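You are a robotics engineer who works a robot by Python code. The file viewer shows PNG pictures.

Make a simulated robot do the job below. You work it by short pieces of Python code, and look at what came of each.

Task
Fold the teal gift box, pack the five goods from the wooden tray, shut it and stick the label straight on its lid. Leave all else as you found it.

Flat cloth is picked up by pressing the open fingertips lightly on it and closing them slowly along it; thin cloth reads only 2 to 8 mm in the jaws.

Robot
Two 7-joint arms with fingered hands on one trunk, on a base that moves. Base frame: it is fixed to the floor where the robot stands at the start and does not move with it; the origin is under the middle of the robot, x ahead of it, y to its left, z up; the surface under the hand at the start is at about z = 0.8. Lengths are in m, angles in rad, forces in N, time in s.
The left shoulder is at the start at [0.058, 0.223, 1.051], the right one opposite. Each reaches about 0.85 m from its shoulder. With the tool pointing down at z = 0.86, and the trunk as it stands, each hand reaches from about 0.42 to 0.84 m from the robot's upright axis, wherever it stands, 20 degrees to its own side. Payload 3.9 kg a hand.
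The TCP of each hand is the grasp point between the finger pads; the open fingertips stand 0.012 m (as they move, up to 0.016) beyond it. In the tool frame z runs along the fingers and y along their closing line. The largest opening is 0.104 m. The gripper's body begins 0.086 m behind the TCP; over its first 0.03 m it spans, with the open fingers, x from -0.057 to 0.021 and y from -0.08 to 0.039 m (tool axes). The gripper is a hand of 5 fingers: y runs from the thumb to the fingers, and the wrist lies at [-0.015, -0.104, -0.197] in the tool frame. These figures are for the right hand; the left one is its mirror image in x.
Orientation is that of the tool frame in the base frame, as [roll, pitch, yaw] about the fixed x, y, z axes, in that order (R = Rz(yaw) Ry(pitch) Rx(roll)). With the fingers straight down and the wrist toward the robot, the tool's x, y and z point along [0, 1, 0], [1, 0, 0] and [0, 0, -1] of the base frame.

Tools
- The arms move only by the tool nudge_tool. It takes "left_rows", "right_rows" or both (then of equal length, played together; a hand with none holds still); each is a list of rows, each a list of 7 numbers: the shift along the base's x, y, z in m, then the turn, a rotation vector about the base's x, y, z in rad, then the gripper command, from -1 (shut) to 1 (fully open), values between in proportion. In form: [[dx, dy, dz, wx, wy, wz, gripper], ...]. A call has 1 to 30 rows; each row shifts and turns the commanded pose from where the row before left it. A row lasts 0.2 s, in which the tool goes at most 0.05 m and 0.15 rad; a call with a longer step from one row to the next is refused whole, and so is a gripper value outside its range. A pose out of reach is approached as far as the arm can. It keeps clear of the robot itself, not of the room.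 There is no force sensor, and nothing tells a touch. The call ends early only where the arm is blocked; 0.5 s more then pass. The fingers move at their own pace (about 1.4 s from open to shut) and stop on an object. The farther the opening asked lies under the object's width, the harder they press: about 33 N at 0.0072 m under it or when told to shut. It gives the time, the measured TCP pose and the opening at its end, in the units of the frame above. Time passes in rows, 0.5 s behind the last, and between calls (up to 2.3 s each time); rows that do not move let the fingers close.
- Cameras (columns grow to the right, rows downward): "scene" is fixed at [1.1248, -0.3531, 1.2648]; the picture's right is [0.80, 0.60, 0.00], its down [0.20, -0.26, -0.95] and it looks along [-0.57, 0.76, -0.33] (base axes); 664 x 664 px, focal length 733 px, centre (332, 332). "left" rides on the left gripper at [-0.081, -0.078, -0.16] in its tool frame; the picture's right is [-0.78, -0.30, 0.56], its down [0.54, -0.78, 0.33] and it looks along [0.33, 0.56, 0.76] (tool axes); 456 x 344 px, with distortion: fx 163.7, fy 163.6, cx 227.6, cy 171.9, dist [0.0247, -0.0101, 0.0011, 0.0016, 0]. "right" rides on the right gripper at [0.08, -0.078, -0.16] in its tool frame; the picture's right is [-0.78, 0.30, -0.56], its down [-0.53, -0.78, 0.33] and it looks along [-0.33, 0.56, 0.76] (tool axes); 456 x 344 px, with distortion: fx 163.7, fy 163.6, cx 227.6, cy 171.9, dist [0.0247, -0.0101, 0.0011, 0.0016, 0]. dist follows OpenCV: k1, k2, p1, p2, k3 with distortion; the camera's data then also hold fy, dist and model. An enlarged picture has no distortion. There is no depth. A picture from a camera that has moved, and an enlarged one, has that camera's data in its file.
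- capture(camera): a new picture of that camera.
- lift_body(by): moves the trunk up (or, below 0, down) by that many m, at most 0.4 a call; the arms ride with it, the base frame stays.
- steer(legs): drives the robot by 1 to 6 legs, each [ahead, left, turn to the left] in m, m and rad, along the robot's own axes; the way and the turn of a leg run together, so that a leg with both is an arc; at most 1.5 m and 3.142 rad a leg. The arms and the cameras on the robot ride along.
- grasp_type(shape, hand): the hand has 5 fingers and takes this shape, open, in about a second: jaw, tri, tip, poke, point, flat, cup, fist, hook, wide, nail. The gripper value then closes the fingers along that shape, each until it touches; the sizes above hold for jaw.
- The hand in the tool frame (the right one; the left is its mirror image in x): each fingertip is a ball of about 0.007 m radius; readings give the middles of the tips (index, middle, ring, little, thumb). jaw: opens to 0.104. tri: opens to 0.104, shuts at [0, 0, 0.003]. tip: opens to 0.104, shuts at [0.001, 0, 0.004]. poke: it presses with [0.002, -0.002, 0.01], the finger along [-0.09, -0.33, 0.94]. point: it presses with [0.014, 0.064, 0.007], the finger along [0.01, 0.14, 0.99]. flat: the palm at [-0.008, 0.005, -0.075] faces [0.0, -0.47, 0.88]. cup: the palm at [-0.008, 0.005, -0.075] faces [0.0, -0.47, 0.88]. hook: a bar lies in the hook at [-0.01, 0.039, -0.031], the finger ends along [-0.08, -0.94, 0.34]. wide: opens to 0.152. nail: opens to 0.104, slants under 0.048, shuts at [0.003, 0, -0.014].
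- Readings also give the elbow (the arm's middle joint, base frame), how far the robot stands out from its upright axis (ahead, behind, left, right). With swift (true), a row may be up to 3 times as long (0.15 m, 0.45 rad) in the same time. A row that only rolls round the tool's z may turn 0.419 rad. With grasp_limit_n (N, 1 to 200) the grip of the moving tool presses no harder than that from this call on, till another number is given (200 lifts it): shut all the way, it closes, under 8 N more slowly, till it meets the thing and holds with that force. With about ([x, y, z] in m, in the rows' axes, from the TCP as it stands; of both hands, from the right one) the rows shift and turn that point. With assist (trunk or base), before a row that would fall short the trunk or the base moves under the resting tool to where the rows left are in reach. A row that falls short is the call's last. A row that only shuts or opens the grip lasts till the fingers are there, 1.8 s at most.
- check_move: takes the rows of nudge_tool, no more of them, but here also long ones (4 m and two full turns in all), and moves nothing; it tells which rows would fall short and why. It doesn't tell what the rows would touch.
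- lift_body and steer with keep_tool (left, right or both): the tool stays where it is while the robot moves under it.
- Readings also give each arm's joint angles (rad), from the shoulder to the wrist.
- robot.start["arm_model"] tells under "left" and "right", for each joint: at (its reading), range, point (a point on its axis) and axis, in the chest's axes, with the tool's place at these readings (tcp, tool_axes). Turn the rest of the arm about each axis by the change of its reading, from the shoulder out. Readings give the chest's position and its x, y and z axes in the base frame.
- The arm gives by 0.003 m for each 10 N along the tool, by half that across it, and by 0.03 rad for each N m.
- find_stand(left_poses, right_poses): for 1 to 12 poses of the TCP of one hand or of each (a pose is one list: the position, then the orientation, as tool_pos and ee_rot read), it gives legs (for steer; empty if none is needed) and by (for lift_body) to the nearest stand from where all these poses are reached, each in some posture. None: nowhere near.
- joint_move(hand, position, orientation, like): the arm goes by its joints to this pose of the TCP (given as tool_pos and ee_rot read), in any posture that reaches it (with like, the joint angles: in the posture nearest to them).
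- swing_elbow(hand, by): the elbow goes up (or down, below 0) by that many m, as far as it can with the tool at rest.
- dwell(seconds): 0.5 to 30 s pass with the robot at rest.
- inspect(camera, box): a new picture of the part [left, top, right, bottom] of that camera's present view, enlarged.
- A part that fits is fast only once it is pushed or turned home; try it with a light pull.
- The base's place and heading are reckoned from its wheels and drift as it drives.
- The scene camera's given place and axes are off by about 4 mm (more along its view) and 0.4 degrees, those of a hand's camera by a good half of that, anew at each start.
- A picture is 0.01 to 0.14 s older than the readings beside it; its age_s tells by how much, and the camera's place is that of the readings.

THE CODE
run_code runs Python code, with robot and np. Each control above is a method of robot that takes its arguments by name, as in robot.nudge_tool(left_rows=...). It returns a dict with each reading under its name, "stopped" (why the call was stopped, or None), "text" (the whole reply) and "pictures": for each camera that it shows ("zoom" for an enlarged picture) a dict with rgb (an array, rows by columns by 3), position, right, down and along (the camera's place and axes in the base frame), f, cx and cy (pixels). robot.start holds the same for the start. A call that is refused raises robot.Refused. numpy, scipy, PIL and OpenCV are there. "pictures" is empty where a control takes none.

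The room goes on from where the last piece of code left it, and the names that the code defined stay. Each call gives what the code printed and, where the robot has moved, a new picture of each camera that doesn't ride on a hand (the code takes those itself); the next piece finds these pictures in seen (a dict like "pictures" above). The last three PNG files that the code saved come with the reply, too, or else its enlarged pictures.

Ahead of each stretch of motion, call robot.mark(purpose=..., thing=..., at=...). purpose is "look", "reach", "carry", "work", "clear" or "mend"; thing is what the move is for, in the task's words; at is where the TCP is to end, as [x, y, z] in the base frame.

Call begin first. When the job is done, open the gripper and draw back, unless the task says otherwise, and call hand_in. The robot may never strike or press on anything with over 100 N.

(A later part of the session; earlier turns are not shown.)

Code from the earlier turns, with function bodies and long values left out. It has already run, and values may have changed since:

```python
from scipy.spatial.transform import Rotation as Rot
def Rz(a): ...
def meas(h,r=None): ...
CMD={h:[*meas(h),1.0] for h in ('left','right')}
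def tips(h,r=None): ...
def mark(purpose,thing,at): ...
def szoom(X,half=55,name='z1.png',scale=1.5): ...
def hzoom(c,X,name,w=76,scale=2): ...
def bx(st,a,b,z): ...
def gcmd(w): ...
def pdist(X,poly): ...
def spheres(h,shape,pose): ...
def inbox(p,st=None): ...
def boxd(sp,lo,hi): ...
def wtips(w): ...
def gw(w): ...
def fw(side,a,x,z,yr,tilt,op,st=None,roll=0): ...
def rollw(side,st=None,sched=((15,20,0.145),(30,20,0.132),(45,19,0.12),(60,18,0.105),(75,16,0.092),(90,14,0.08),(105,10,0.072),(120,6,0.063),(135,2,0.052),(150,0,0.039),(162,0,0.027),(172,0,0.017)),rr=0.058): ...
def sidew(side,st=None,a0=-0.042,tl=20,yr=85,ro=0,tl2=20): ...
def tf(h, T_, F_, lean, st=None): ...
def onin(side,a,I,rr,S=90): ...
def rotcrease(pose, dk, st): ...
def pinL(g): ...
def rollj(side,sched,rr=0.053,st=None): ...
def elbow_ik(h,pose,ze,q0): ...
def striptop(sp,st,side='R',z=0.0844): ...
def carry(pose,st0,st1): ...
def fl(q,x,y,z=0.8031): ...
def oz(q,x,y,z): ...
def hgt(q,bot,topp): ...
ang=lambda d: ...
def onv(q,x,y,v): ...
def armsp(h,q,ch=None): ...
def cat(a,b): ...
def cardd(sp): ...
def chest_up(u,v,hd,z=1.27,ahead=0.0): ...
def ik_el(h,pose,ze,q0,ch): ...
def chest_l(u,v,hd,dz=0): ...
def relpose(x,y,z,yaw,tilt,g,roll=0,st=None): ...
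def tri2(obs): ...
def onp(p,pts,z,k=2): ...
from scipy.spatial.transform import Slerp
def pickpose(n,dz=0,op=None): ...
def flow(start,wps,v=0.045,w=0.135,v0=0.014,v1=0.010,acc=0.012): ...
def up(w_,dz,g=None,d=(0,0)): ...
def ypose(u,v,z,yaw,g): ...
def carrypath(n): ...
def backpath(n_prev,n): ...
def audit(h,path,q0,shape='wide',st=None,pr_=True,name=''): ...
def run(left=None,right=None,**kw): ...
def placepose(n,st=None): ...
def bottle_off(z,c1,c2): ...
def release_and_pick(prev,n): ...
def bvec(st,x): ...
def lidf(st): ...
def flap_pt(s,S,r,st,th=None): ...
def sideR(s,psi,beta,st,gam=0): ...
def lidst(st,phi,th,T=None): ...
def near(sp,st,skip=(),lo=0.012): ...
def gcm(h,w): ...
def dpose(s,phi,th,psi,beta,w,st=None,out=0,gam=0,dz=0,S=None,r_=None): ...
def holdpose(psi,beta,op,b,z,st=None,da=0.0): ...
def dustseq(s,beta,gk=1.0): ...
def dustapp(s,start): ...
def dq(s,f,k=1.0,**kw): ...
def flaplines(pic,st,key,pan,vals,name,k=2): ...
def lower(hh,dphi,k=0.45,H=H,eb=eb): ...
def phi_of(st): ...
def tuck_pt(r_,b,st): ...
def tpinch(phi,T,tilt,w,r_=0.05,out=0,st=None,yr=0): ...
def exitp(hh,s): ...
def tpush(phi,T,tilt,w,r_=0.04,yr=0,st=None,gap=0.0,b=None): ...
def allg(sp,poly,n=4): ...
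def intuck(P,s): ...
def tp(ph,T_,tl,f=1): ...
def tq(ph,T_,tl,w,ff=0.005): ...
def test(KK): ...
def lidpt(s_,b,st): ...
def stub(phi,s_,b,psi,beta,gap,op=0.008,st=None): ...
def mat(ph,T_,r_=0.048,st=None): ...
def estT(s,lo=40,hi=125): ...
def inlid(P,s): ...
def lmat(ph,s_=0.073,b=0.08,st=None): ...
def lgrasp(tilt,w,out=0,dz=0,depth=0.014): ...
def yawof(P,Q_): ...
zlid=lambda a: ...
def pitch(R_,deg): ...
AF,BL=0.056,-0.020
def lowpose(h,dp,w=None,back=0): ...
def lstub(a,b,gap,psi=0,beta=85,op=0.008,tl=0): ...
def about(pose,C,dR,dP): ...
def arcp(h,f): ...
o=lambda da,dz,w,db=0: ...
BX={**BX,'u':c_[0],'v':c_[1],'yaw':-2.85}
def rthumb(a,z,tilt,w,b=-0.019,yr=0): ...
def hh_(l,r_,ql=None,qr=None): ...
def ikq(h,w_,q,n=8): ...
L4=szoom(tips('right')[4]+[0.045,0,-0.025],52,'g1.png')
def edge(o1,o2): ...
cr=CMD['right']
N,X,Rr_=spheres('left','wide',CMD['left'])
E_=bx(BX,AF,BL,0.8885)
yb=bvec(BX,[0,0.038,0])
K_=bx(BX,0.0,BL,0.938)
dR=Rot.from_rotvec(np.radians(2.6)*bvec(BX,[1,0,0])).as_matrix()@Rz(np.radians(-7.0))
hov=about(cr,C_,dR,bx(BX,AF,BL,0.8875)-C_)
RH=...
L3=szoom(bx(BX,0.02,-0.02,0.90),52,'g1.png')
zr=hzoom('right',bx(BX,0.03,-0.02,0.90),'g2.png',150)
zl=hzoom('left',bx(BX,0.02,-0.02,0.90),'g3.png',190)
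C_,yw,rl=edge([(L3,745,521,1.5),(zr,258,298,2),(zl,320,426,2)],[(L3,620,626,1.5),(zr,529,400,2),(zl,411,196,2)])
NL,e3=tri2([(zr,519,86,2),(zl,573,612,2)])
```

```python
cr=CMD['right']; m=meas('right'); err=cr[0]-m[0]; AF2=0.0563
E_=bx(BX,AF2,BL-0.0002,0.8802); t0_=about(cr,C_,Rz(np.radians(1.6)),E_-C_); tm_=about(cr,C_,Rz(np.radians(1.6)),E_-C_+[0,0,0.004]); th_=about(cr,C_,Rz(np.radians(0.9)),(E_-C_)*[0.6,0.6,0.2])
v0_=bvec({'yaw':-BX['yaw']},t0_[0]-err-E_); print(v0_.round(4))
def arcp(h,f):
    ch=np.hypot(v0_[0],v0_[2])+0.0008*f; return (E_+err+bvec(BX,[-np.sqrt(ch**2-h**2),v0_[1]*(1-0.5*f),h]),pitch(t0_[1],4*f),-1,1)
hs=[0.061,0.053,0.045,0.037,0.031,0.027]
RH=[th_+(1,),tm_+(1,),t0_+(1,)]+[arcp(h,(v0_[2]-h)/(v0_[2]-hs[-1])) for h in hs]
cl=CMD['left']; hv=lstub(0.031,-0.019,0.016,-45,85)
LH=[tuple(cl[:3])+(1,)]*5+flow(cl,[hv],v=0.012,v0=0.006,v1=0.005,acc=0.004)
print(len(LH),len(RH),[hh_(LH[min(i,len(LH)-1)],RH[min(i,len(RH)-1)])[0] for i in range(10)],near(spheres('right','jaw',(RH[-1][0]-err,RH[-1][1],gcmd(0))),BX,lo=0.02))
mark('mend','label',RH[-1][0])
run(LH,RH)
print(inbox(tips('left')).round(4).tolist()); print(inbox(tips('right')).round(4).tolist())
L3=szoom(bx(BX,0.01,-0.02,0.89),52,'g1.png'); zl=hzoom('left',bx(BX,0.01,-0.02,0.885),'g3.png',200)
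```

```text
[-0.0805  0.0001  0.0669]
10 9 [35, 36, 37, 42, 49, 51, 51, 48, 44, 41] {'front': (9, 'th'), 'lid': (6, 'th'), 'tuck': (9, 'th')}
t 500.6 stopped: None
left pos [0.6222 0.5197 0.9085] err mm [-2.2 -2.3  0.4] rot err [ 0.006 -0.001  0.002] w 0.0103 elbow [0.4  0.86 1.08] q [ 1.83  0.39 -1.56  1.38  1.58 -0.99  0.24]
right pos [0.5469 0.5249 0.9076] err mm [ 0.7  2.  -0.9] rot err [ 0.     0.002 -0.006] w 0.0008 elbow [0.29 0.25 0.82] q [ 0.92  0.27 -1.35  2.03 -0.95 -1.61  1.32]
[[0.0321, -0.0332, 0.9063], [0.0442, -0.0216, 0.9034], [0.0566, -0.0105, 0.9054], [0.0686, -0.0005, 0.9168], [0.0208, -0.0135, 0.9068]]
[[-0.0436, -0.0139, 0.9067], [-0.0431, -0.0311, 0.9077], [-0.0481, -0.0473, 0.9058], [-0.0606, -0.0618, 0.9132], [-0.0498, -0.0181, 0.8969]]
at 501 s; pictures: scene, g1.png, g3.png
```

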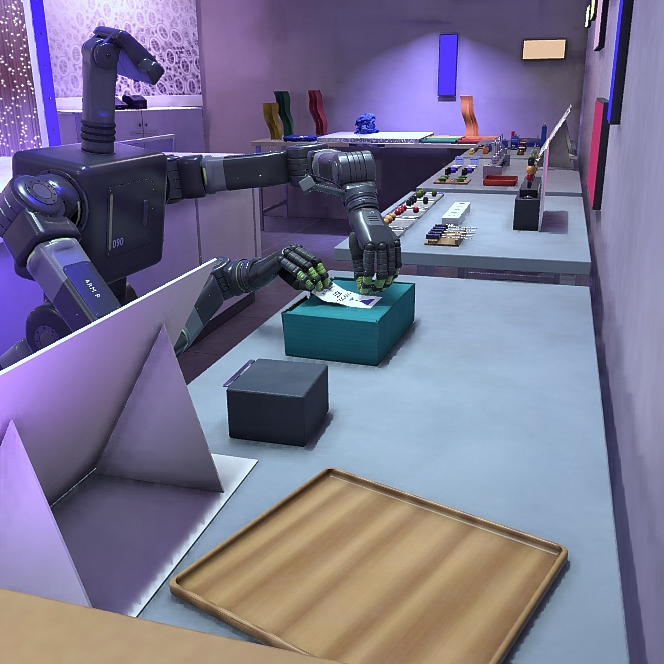

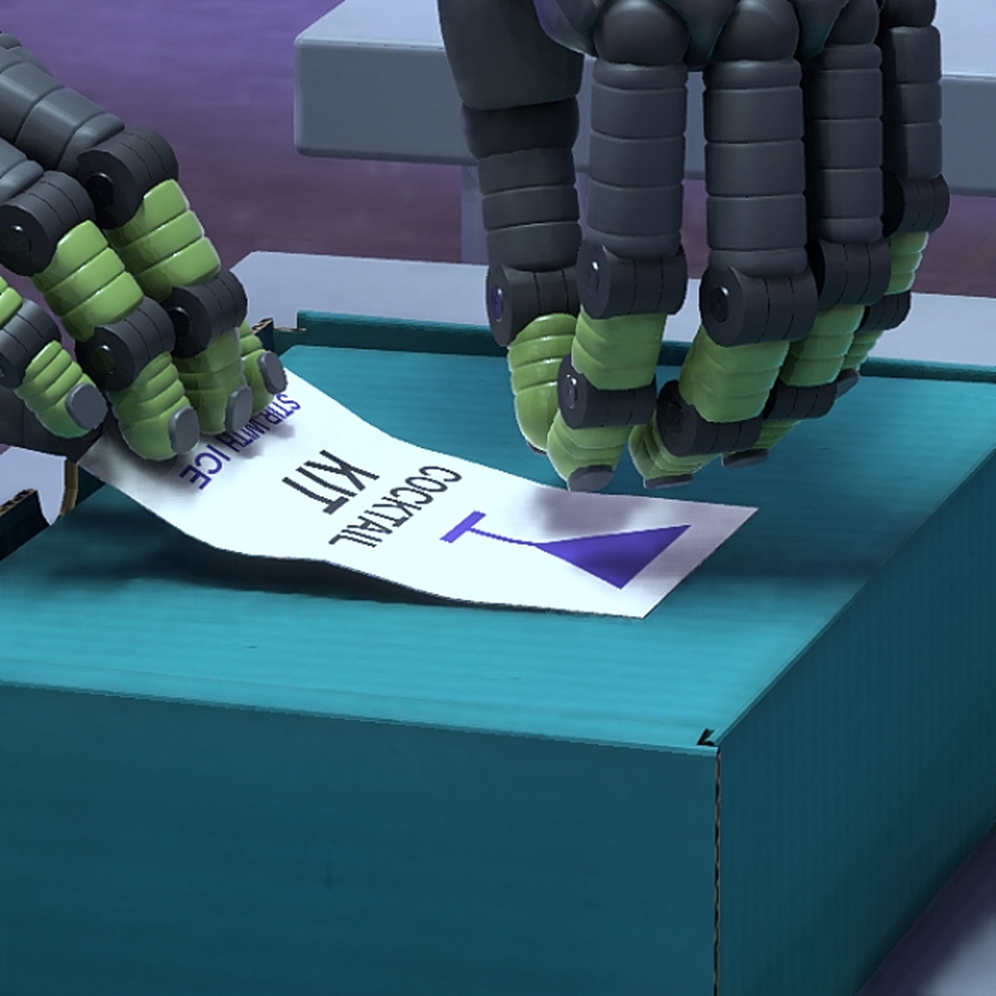

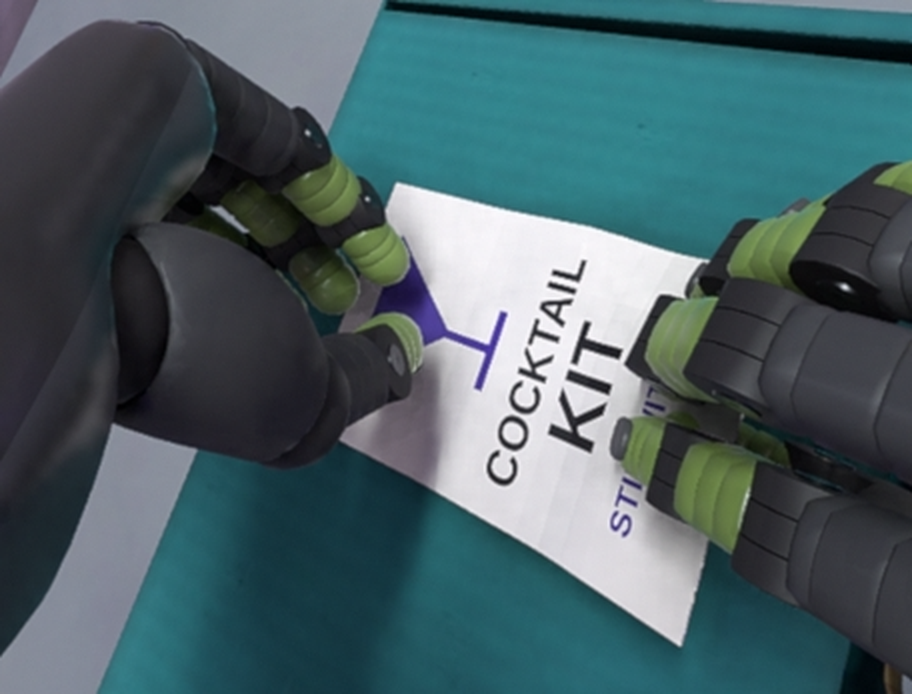

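```python
s_=inbox(onp(L3,[(757,508),(644,618)],0.8808,1.5)); d=s_[0]-s_[1]; print('scene',s_.tolist(),'ref',inbox(onp(L3,[(718,748)],0.8825,1.5)).tolist(),'yaw',np.degrees(np.arctan2(-d[0],d[1])).round(2))
l_=inbox(onp(zl,[(396,182),(338,329),(500,207),(340,440),(420,484),(384,0),(329,130),(196,448),(98,693),(385,10),(912,61)],0.8808,2)); print(l_[:,:2].tolist())
d=l_[1]-l_[0]; print('edge yaw',np.degrees(np.arctan2(-d[0],d[1])).round(2)); d=l_[8]-l_[5]; print('hinge yaw',np.degrees(np.arctan2(-d[0],d[1])).round(2))
```

```text
scene [[0.0505, 0.0185, 0.8808], [0.0509, -0.0583, 0.8808]] ref [[0.087, -0.1323, 0.8825]] yaw 0.3
[[0.0501, -0.061], [0.0504, -0.013], [0.0147, -0.0612], [0.0365, 0.0149], [0.0098, 0.0155], [0.0822, -0.1237], [0.0826, -0.0729], [0.083, 0.0366], [0.0818, 0.1083], [0.08, -0.1199], [-0.0699, -0.1188]]
edge yaw -0.36
hinge yaw 0.1
at 501 s; pictures: none, as the robot has not moved
```

```python
print(inbox(tri2([(L3,644,618,1.5),(zl,396,182,2)])[0]))
cr=CMD['right']; d=bvec(BX,[0.0062,0.002,0])
RH=[(cr[0]+f*d,cr[1],-1,1) for f in (0.45,1)]
mark('mend','label',RH[-1][0])
run(None,RH)
L3=szoom(bx(BX,0.01,-0.02,0.89),52,'g1.png'); zl=hzoom('left',bx(BX,0.01,-0.02,0.885),'g3.png',200)
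```

```text
[ 0.0508 -0.0607  0.8811]
t 501.5 stopped: None
right pos [0.5531 0.5258 0.9085] err mm [ 0.6  1.2 -0. ] rot err [-0.001  0.001 -0.006] w 0.0002 elbow [0.3  0.25 0.83] q [ 0.94  0.27 -1.35  2.01 -0.93 -1.61  1.33]
at 502 s; pictures: scene, g1.png, g3.png
```

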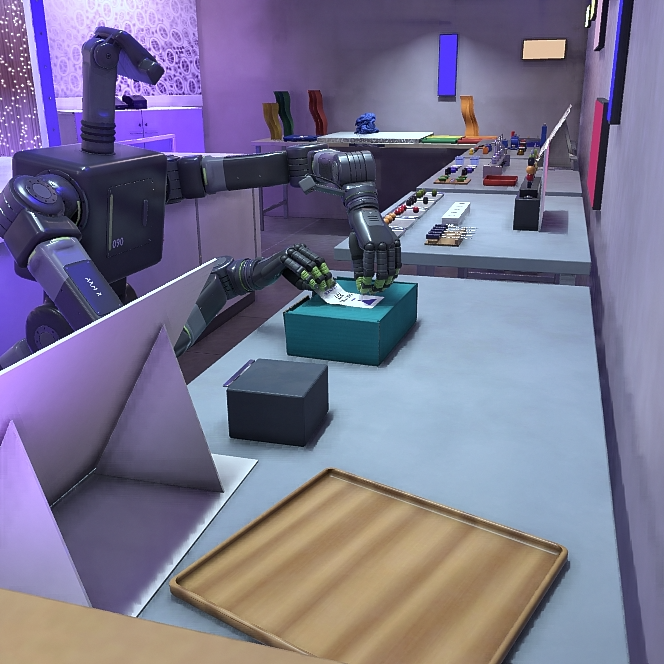

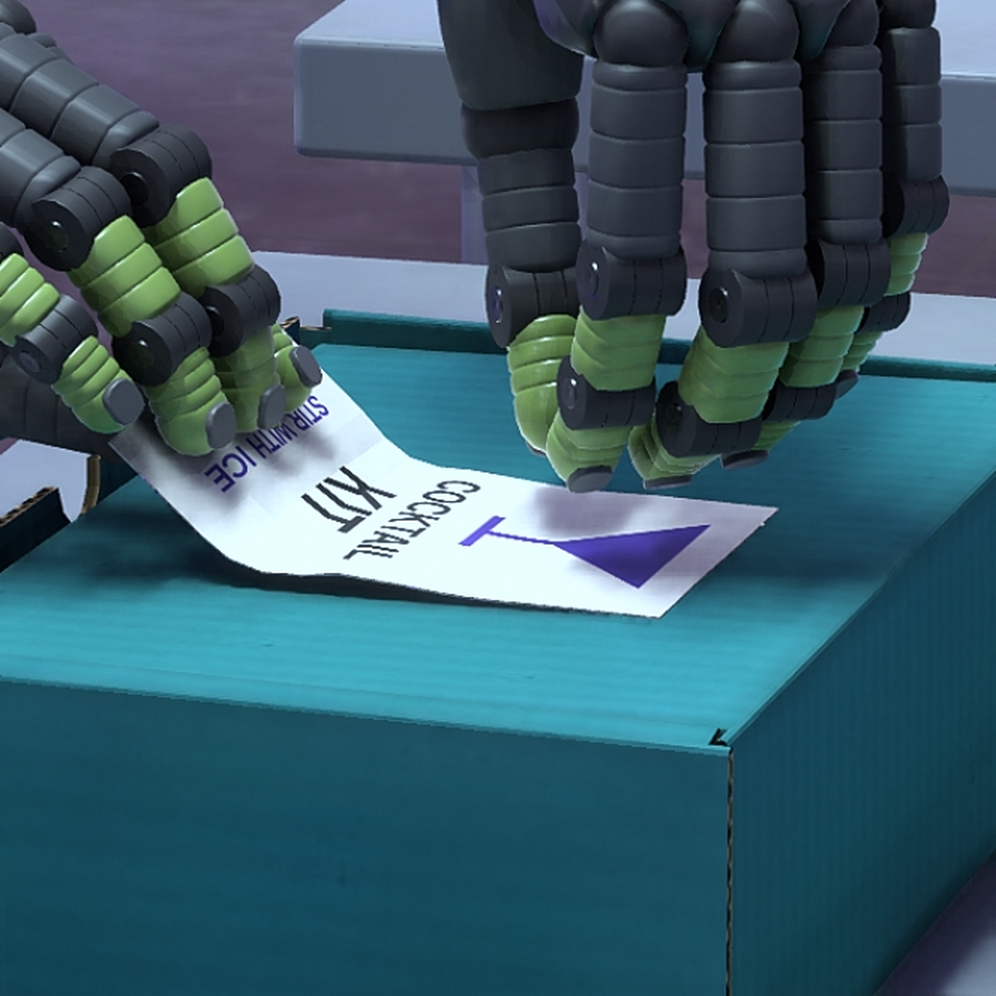

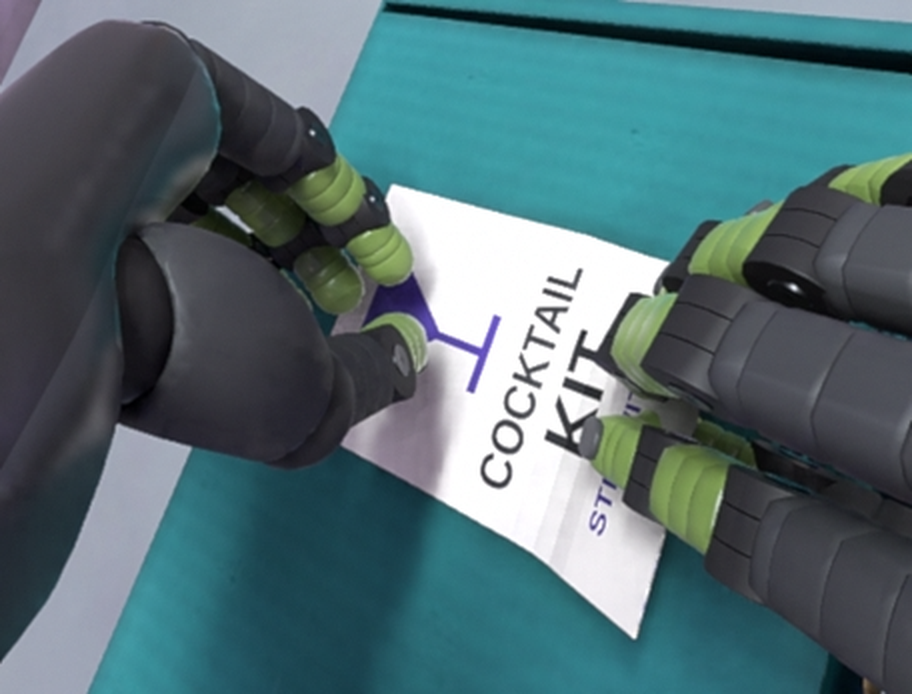

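```python
B1_=szoom(bx(BX,0.0,0.0,0.87),64,'g1.png'); za=hzoom('left',bx(BX,0.0,-0.11,0.88),'g2.png',150); zb=hzoom('left',bx(BX,0.05,0.10,0.88),'g3.png',150)
```

```text
at 502 s; pictures: g1.png, g2.png, g3.png
```

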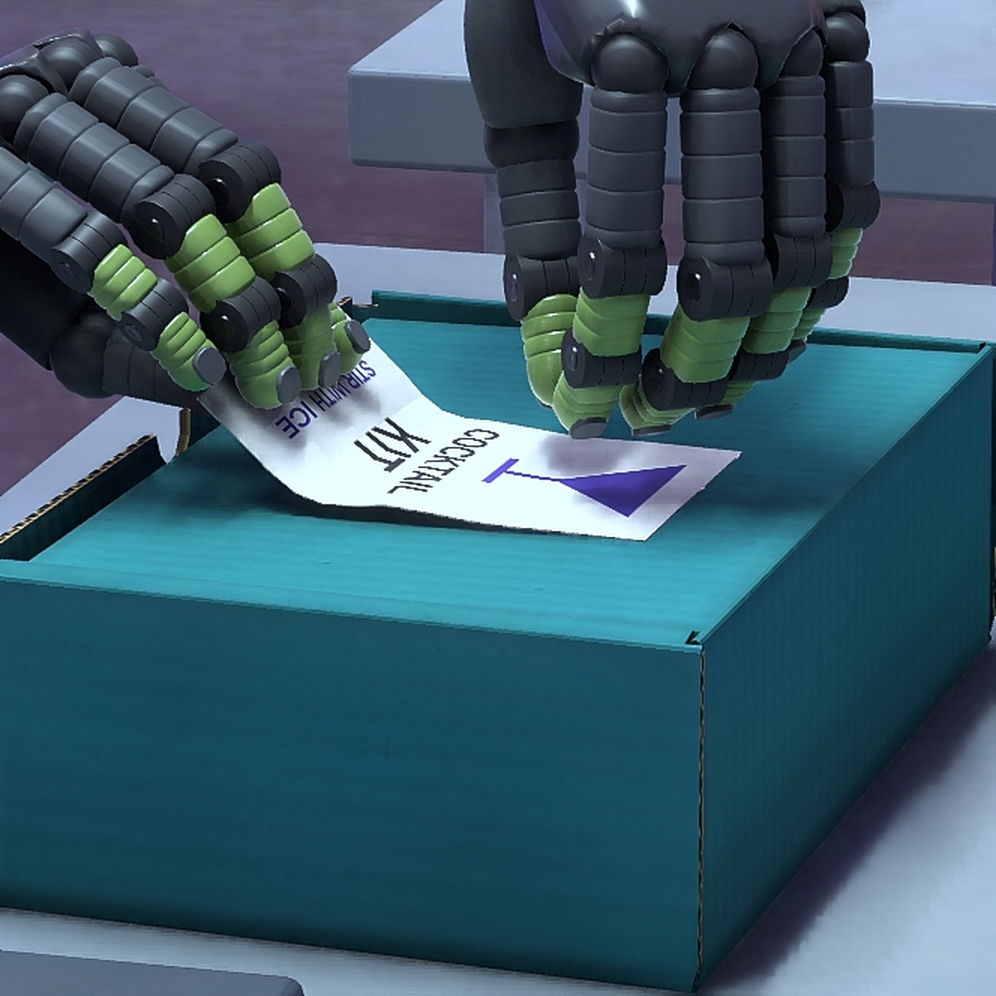

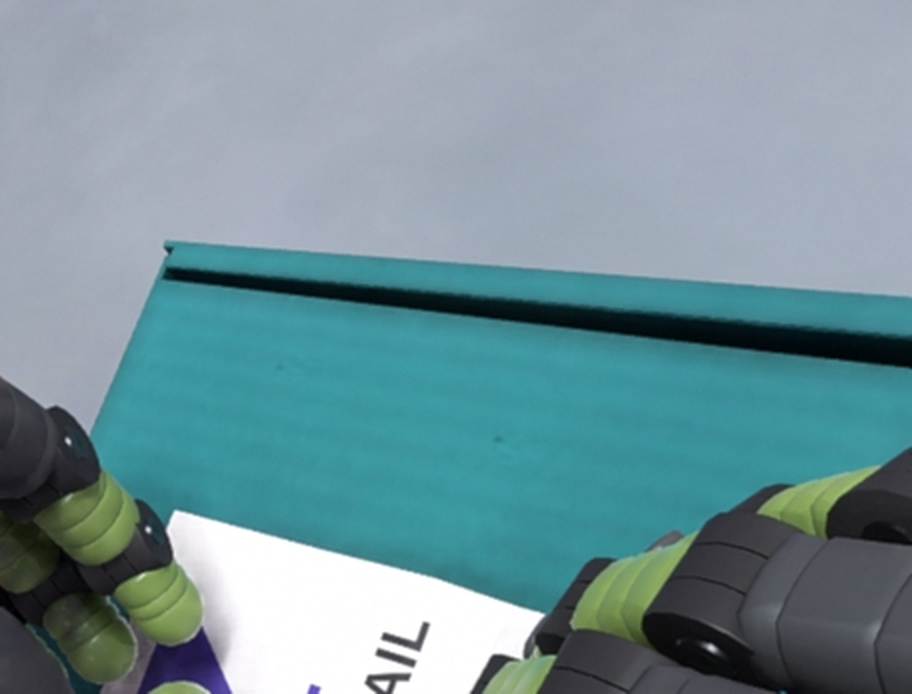

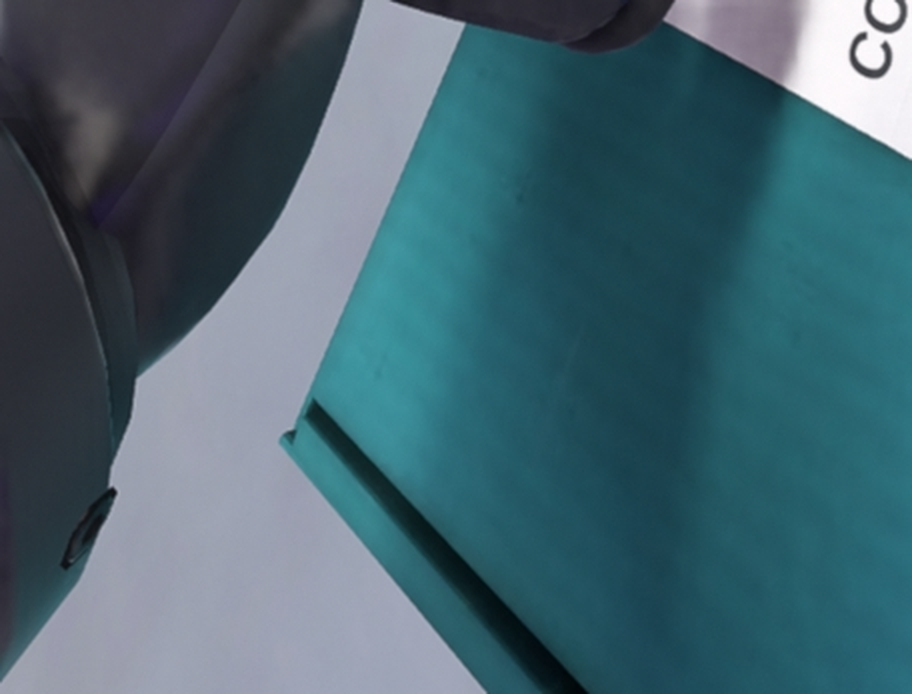

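```python
def onlid(p,pts,k=2,dz=0.0):
    P=onp(p,pts,0.88,k)
    for _ in range(2): P=np.array([onp(p,[x],zlid(inbox(X)[0])+dz,k)[0] for x,X in zip(pts,P)])
    return P
cR_=onlid(za,[(163,279)])[0]; cL_=onlid(zb,[(315,399)])[0]; print(inbox(cR_),inbox(cL_),np.linalg.norm(cL_-cR_).round(4))
print('right edge',inbox(onlid(za,[(912,367)])),'left edge',inbox(onlid(zb,[(586,693)])))
d=cL_-cR_; yb_=np.degrees(np.arctan2(-d[0],d[1])); print('yaw left cam',yb_,'scene',inbox(onp(B1_,[(703,646),(996,343)],0.8825,1.5)).tolist())
mid=(cR_+cL_)/2; c_=mid-Rz(np.radians(yb_))@np.array([0.0805,0,0]); BX={**BX,'u':c_[0],'v':c_[1],'yaw':yb_}; print(c_.round(4))
print('label right edge',inbox(onlid(za,[(174,510),(300,543)],dz=0.0004)).tolist(),'left edge',inbox(onlid(zb,[(665,22),(790,92)],dz=0.0004)).tolist())
print('scene',inbox(onlid(B1_,[(742,452),(646,541)],1.5,0.0004)).tolist(),inbox(onp(B1_,[(703,646),(996,343)],0.8825,1.5)).tolist()); print(inbox(meas('right')[0]))
```

```text
[ 0.082  -0.1191  0.881 ] [0.0844 0.1195 0.881 ] 0.2387
right edge [[-0.0758 -0.1173  0.8774]] left edge [[0.0054 0.1208 0.8792]]
yaw left cam -3.4141993958100447 scene [[0.089, -0.1311, 0.8825], [0.0899, 0.1312, 0.8825]]
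[0.597  0.5433 0.881 ]
label right edge [[0.0507, -0.0602, 0.8807], [0.0181, -0.0605, 0.8799]] left edge [[0.0339, 0.0158, 0.8803], [0.0032, 0.0164, 0.8796]]
scene [[0.0516, 0.0195, 0.8807], [0.0517, -0.0573, 0.8807]] [[0.0876, -0.1312, 0.8825], [0.0859, 0.1311, 0.8825]]
[-0.0428 -0.0201  0.9085]
at 502 s; pictures: none, as the robot has not moved
```

```python
cr=CMD['right']; m=meas('right'); err=cr[0]-m[0]; cl=CMD['left']
Rh=Rz(np.radians(-0.4))@t0_[1]
def rp_(a,h,f,b=-0.0185): return (bx(BX,a,b,0.8802+h)+err,pitch(Rh,4*f),-1)
RH=flow(cr,[rp_(-0.0415,0.046,0.55,-0.020),rp_(-0.032,0.062,0.15,-0.020),rp_(-0.0205,0.0765,0)],v=0.011,v0=0.005,v1=0.004,acc=0.004)
LH=flow(cl,[(bx(BX,0.044,-0.014,0.943),cl[1],cl[2])],v=0.014,v0=0.008,v1=0.005,acc=0.004)
print(len(LH),len(RH),[hh_(LH[min(i,len(LH)-1)],RH[min(i,len(RH)-1)])[0] for i in range(8)])
mark('mend','label',RH[-1][0])
run(LH,RH)
L3=szoom(bx(BX,0.02,-0.02,0.90),52,'g1.png'); zr=hzoom('right',bx(BX,0.03,-0.02,0.90),'g2.png',150); zl=hzoom('left',bx(BX,0.03,-0.02,0.89),'g3.png',210)
```

```text
4 6 [38, 43, 43, 39, 32, 28, 28, 28]
t 503.2 stopped: None
left pos [0.6378 0.5244 0.9439] err mm [-2.3 -2.3  0.9] rot err [ 0.008 -0.002  0.001] w 0.0103 elbow [0.4  0.85 1.1 ] q [ 1.88  0.36 -1.53  1.28  1.66 -1.05  0.16]
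right pos [0.5762 0.5263 0.9538] err mm [ 1.3  1.4 -2.9] rot err [ 0.002  0.009 -0.009] w 0.0001 elbow [0.32 0.26 0.85] q [ 1.03  0.24 -1.29  1.99 -0.9  -1.58  1.3 ]
at 503 s; pictures: scene, g1.png, g2.png, g3.png
```

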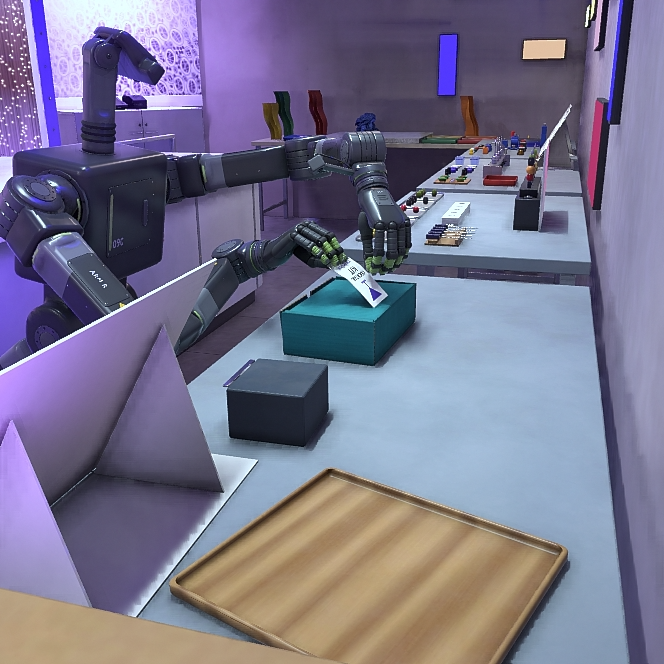

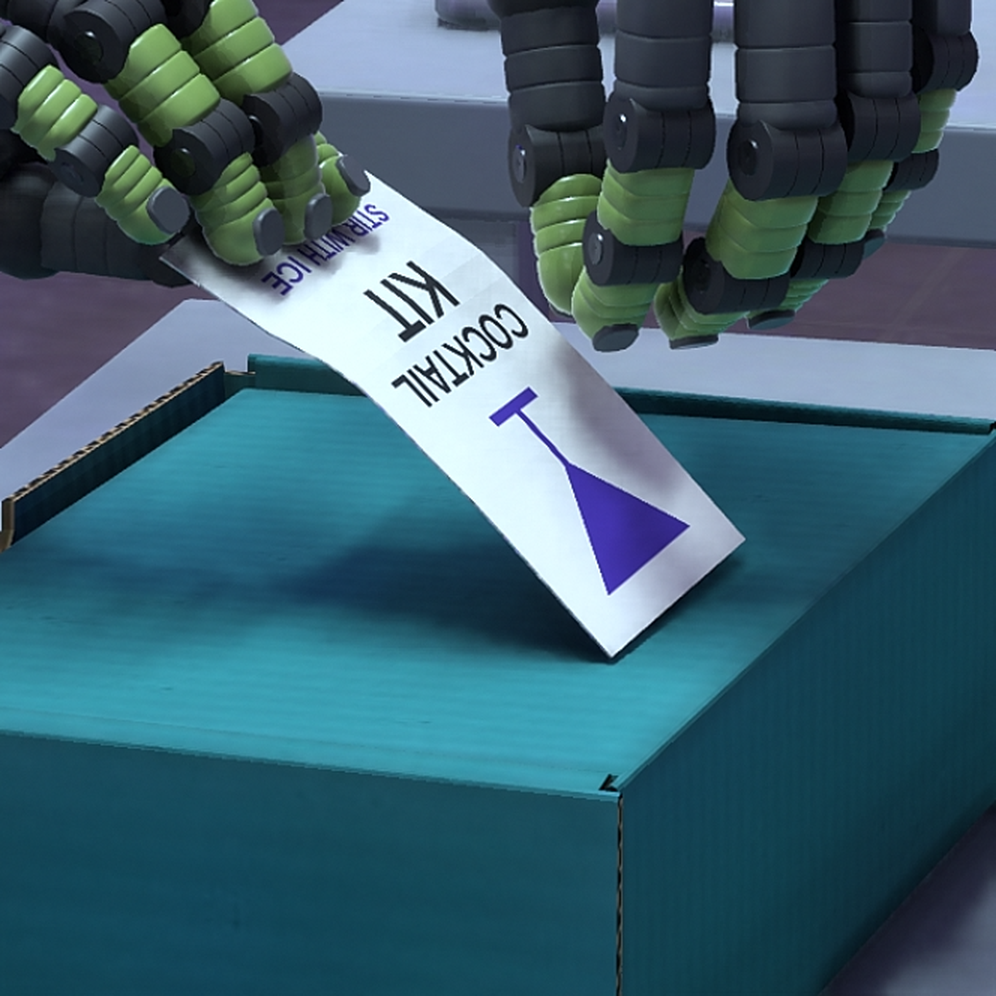

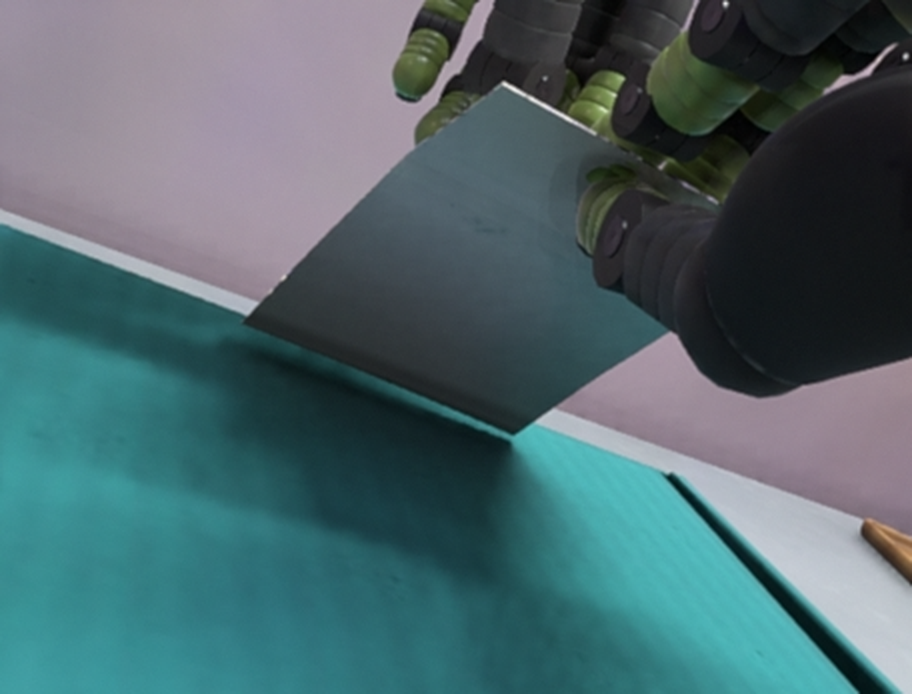

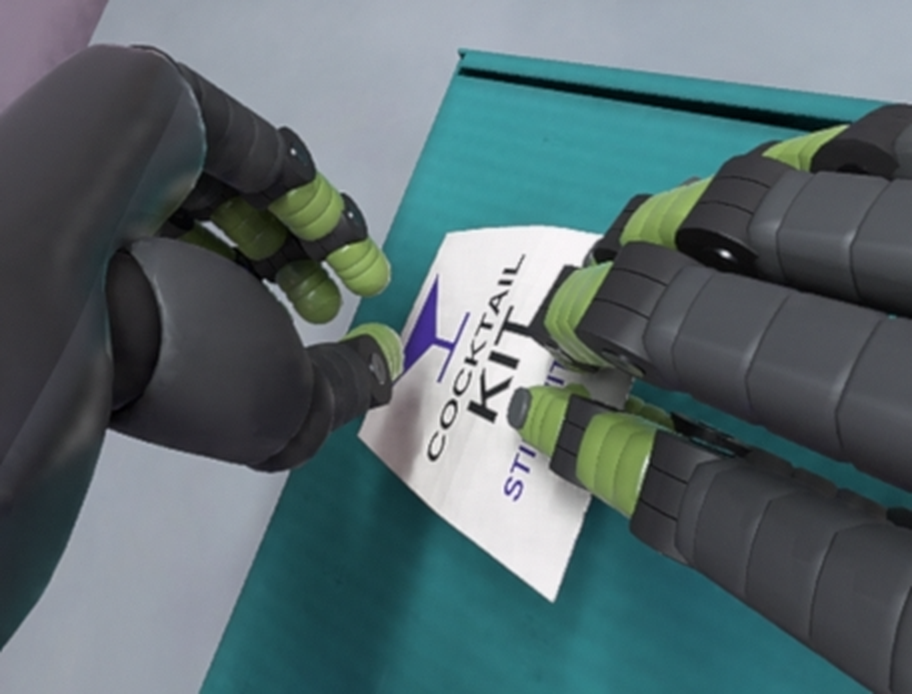

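```python
za=hzoom('left',bx(BX,0.06,-0.10,0.88),'g1.png',110); zb=hzoom('left',bx(BX,0.06,0.10,0.88),'g2.png',110); B1_=szoom(bx(BX,0.02,0.0,0.87),64,'g3.png')
```

```text
at 503 s; pictures: g1.png, g2.png, g3.png
```

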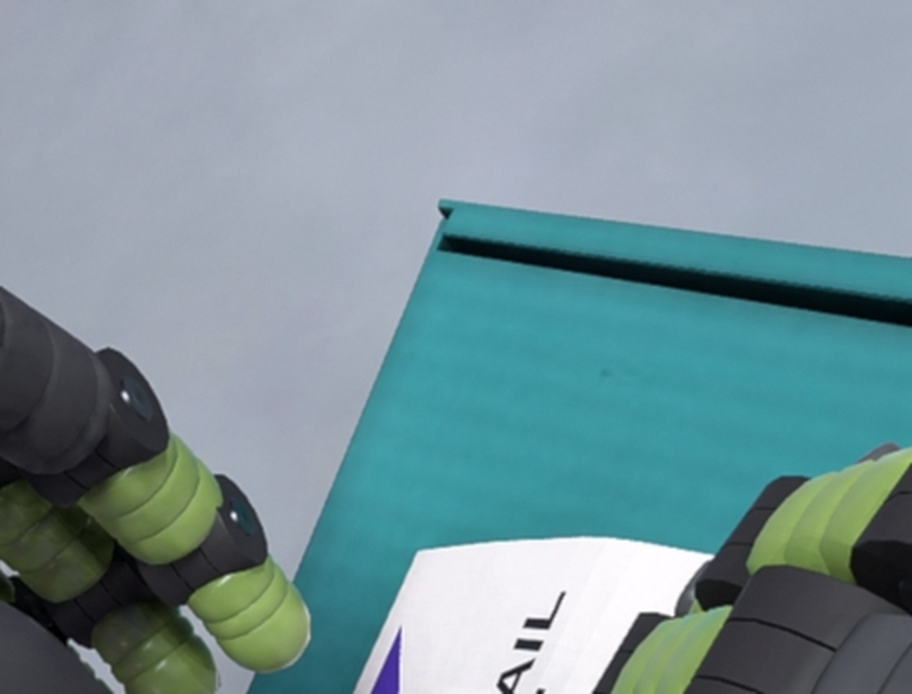

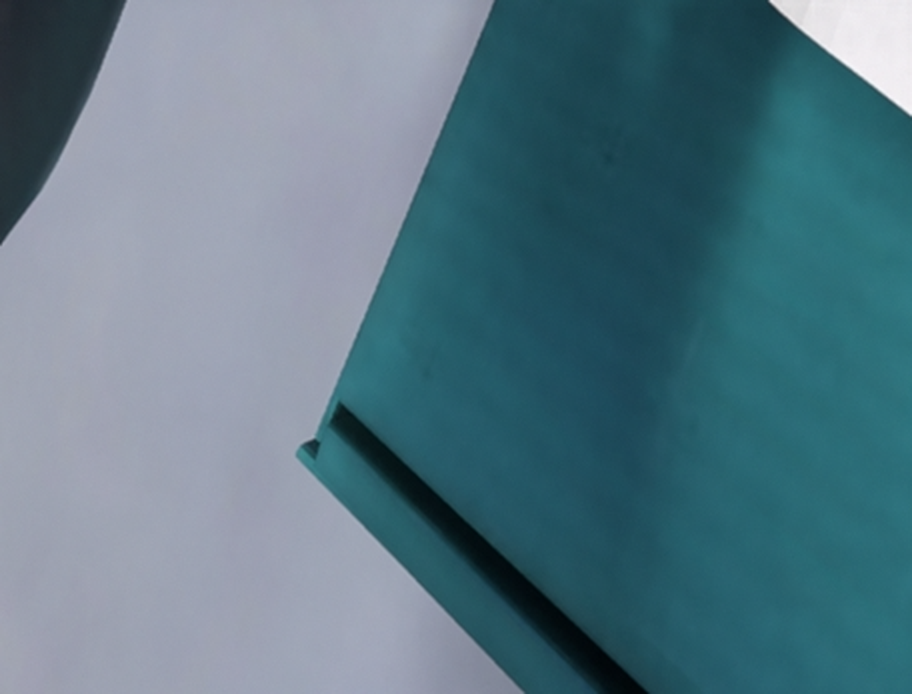

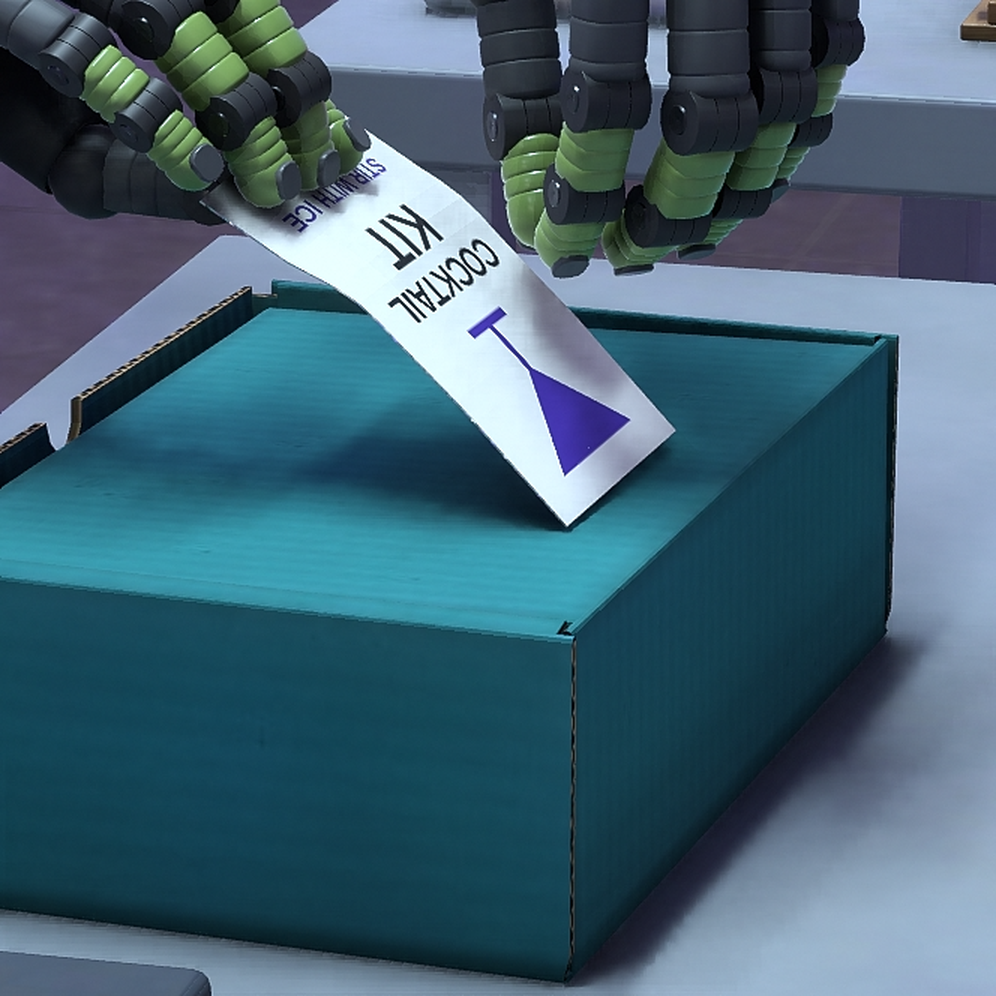

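```python
cR_=onlid(za,[(437,249)])[0]; cL_=onlid(zb,[(339,401)])[0]; print(inbox(cR_),inbox(cL_),np.linalg.norm(cL_-cR_).round(4))
d=cL_-cR_; yb_=np.degrees(np.arctan2(-d[0],d[1])); P_=onp(B1_,[(574,636),(898,336)],0.8825,1.5); d2=P_[1]-P_[0]; ys_=np.degrees(np.arctan2(-d2[0],d2[1])); print('yaw left',yb_,'scene',ys_)
yb_=(yb_+ys_-0.05)/2; mid=(cR_+cL_)/2; c_=mid-Rz(np.radians(yb_))@np.array([0.0805,0,0]); BX={**BX,'u':c_[0],'v':c_[1],'yaw':yb_}; print(c_.round(4),yb_,inbox(P_).tolist())
C_,yw,rl=edge([(L3,746,539,1.5),(zr,243,321,2),(zl,358,436,2)],[(L3,612,657,1.5),(zr,514,434,2),(zl,447,233,2)])
NL,e3=tri2([(zr,503,82,2),(zl,554,602,2)]); print(inbox(NL),inbox(meas('right')[0]),np.linalg.norm(C_-meas('right')[0]).round(4), 'ref',inbox(tri2([(L3,620,793,1.5),(zl,460,49,2)])[0]))
```

```text
[ 0.0738 -0.1201  0.8808] [0.078  0.1186 0.8809] 0.2387
yaw left -4.422677347299855 scene -4.506407589359971
[0.5925 0.5444 0.8808] -4.489542468329914 [[0.0871, -0.1316, 0.8825], [0.0872, 0.1308, 0.8825]]
[0.062  0.0189 0.8843] [ 0.06   -0.0563  0.8819] mid [ 0.061  -0.0187  0.8831] yaw -1.52 roll 1.83 len 0.0753 [0.0013 0.0015]
[-0.0252  0.0194  0.9547] [-0.0148 -0.0193  0.9538] 0.1037 ref [ 0.0851 -0.1298  0.8812]
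at 503 s; pictures: none, as the robot has not moved
```

```python
cr=CMD['right']; m=meas('right'); err=cr[0]-m[0]
E_=bx(BX,0.0612,-0.0178,0.8802); t0_=about(cr,C_,Rz(np.radians(0.7)),E_-C_)
v0_=bvec({'yaw':-BX['yaw']},t0_[0]-err-E_); print(v0_.round(4),err.round(4))
errf=np.array([-0.0007,-0.0017,0.0009])
def arcp(h,f):
    ch=np.hypot(v0_[0],v0_[2])+0.0008*f; return (E_+err*(1-f)+errf*f+bvec(BX,[-np.sqrt(ch**2-h**2),v0_[1]*(1-0.5*f),h]),pitch(t0_[1],3.5*f),-1,1)
hs=[0.066,0.060,0.053,0.045,0.037,0.031,0.027]
RH=[t0_+(1,)]+[arcp(h,(v0_[2]-h)/(v0_[2]-hs[-1])) for h in hs]; print(inbox(RH[-1][0]-errf))
cl=CMD['left']; hv=lstub(0.033,-0.017,0.016,-45,85)
LH=[tuple(cl[:3])+(1,)]*4+flow(cl,[hv],v=0.012,v0=0.006,v1=0.005,acc=0.004)
print(len(LH),len(RH),[hh_(LH[min(i,len(LH)-1)],RH[min(i,len(RH)-1)])[0] for i in range(10)],near(spheres('right','jaw',(RH[-1][0]-errf,RH[-1][1],gcmd(0))),BX,lo=0.02))
mark('mend','label',RH[-1][0])
run(LH,RH)
print(inbox(tips('left')).round(4).tolist()); print(inbox(tips('right')).round(4).tolist())
L3=szoom(bx(BX,0.01,-0.02,0.89),52,'g1.png'); zl=hzoom('left',bx(BX,0.03,-0.02,0.88),'g3.png',220)
```

```text
[-0.0758 -0.0016  0.0707] [-0.0013 -0.0014  0.0029]
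[-0.0397 -0.0186  0.9072]
9 8 [28, 32, 38, 44, 46, 46, 43, 40, 37, 37] {'front': (11, 'th'), 'lid': (6, 'th'), 'tuck': (11, 'th')}
t 505.4 stopped: None
left pos [0.6226 0.5238 0.9071] err mm [-1.5 -1.  -1.1] rot err [ 0.005 -0.     0.002] w 0.0103 elbow [0.4  0.87 1.08] q [ 1.82  0.4  -1.55  1.36  1.61 -1.    0.18]
right pos [0.5524 0.5292 0.9065] err mm [ 1.6  1.9 -1.6] rot err [ 0.002 -0.001 -0.005] w 0.0001 elbow [0.3  0.25 0.83] q [ 0.94  0.26 -1.35  2.   -0.95 -1.6   1.35]
[[0.0348, -0.0299, 0.9049], [0.0469, -0.0183, 0.902], [0.0593, -0.0072, 0.904], [0.0713, 0.0028, 0.9153], [0.0235, -0.0102, 0.9054]]
[[-0.0356, -0.0109, 0.9059], [-0.0366, -0.0292, 0.9057], [-0.0394, -0.0457, 0.9046], [-0.0515, -0.0607, 0.9118], [-0.041, -0.0168, 0.8954]]
at 505 s; pictures: scene, g1.png, g3.png
```

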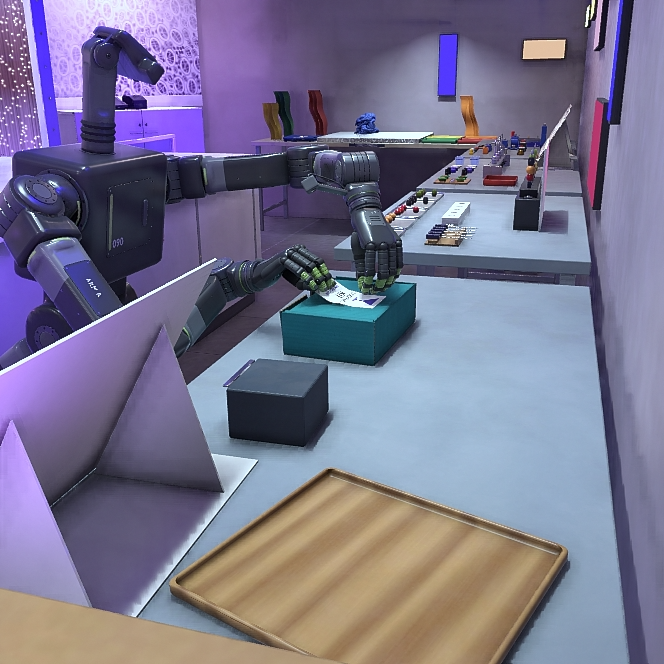

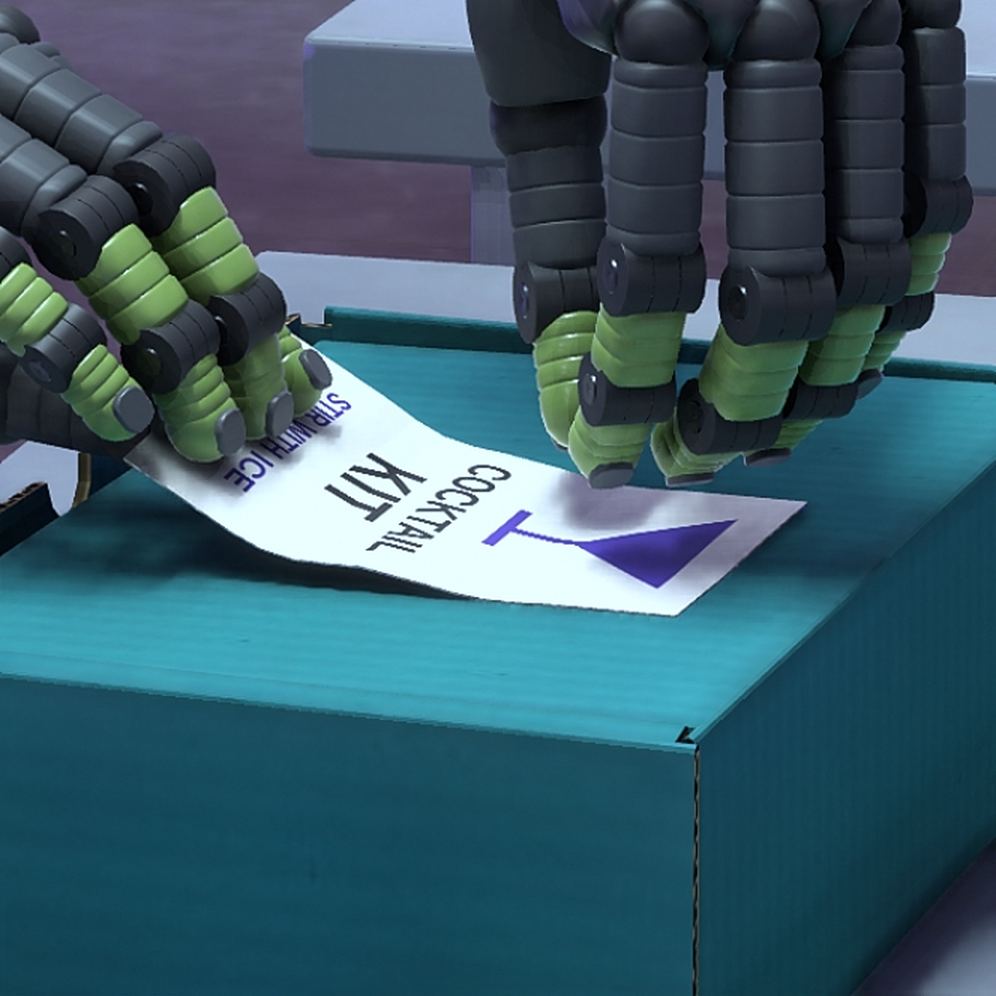

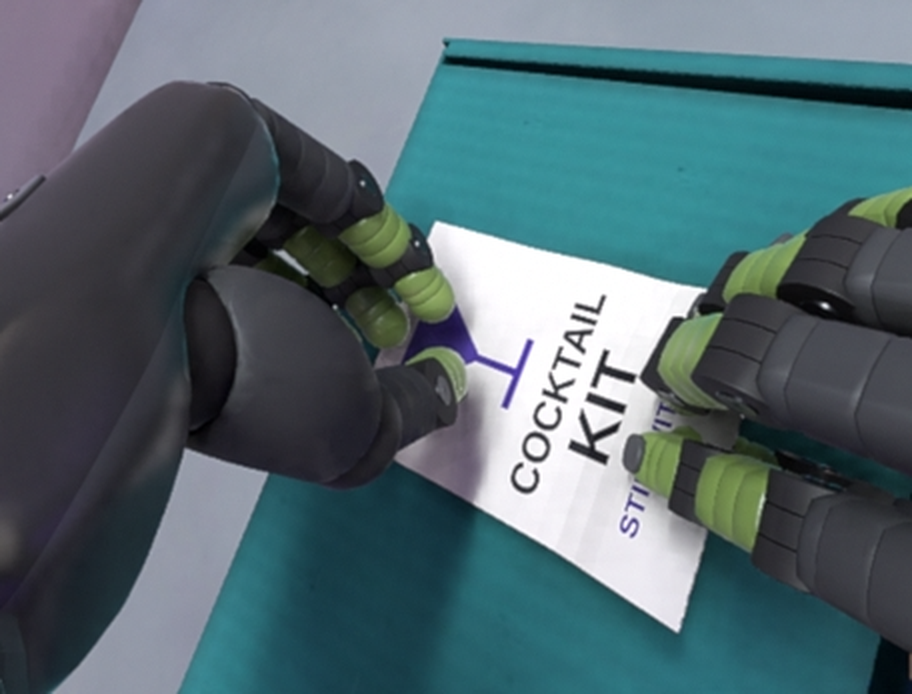

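```python
s_=inbox(onlid(L3,[(807,502),(677,616)],1.5,0.0004)); d=s_[0]-s_[1]; print('scene',s_.tolist(),'ref',inbox(onp(L3,[(697,746)],0.8825,1.5)).tolist(),'yaw',np.degrees(np.arctan2(-d[0],d[1])).round(2))
l_=inbox(onlid(zl,[(436,221),(374,364),(540,250),(397,461),(480,510)],dz=0.0004)); print(l_[:,:2].tolist()); h_=inbox(onlid(zl,[(443,64),(912,110),(386,196),(268,472),(179,693)])); print(h_[:,:2].tolist())
d=l_[1]-l_[0]; print('edge yaw',np.degrees(np.arctan2(-d[0],d[1])).round(2)); d=h_[4]-h_[2]; print('hinge yaw',np.degrees(np.arctan2(-d[0],d[1])).round(2))
```

```text
scene [[0.058, 0.0249, 0.8808], [0.0582, -0.0559, 0.8808]] ref [[0.0874, -0.1324, 0.8825]] yaw 0.14
[[0.0556, -0.0583], [0.0575, -0.0063], [0.0165, -0.0575], [0.037, 0.0177], [0.0072, 0.0193]]
[[0.0786, -0.1185], [-0.0666, -0.1185], [0.0796, -0.0629], [0.0809, 0.0397], [0.0799, 0.1098]]
edge yaw -2.09
hinge yaw -0.1
at 505 s; pictures: none, as the robot has not moved
```

```python
za=hzoom('left',bx(BX,0.025,-0.04,0.88),'g1.png',80); zb=hzoom('left',bx(BX,-0.005,0.01,0.885),'g2.png',100); zr=hzoom('right',bx(BX,0.0,0.0,0.89),'g3.png',100)
```

```text
at 505 s; pictures: g1.png, g2.png, g3.png
```

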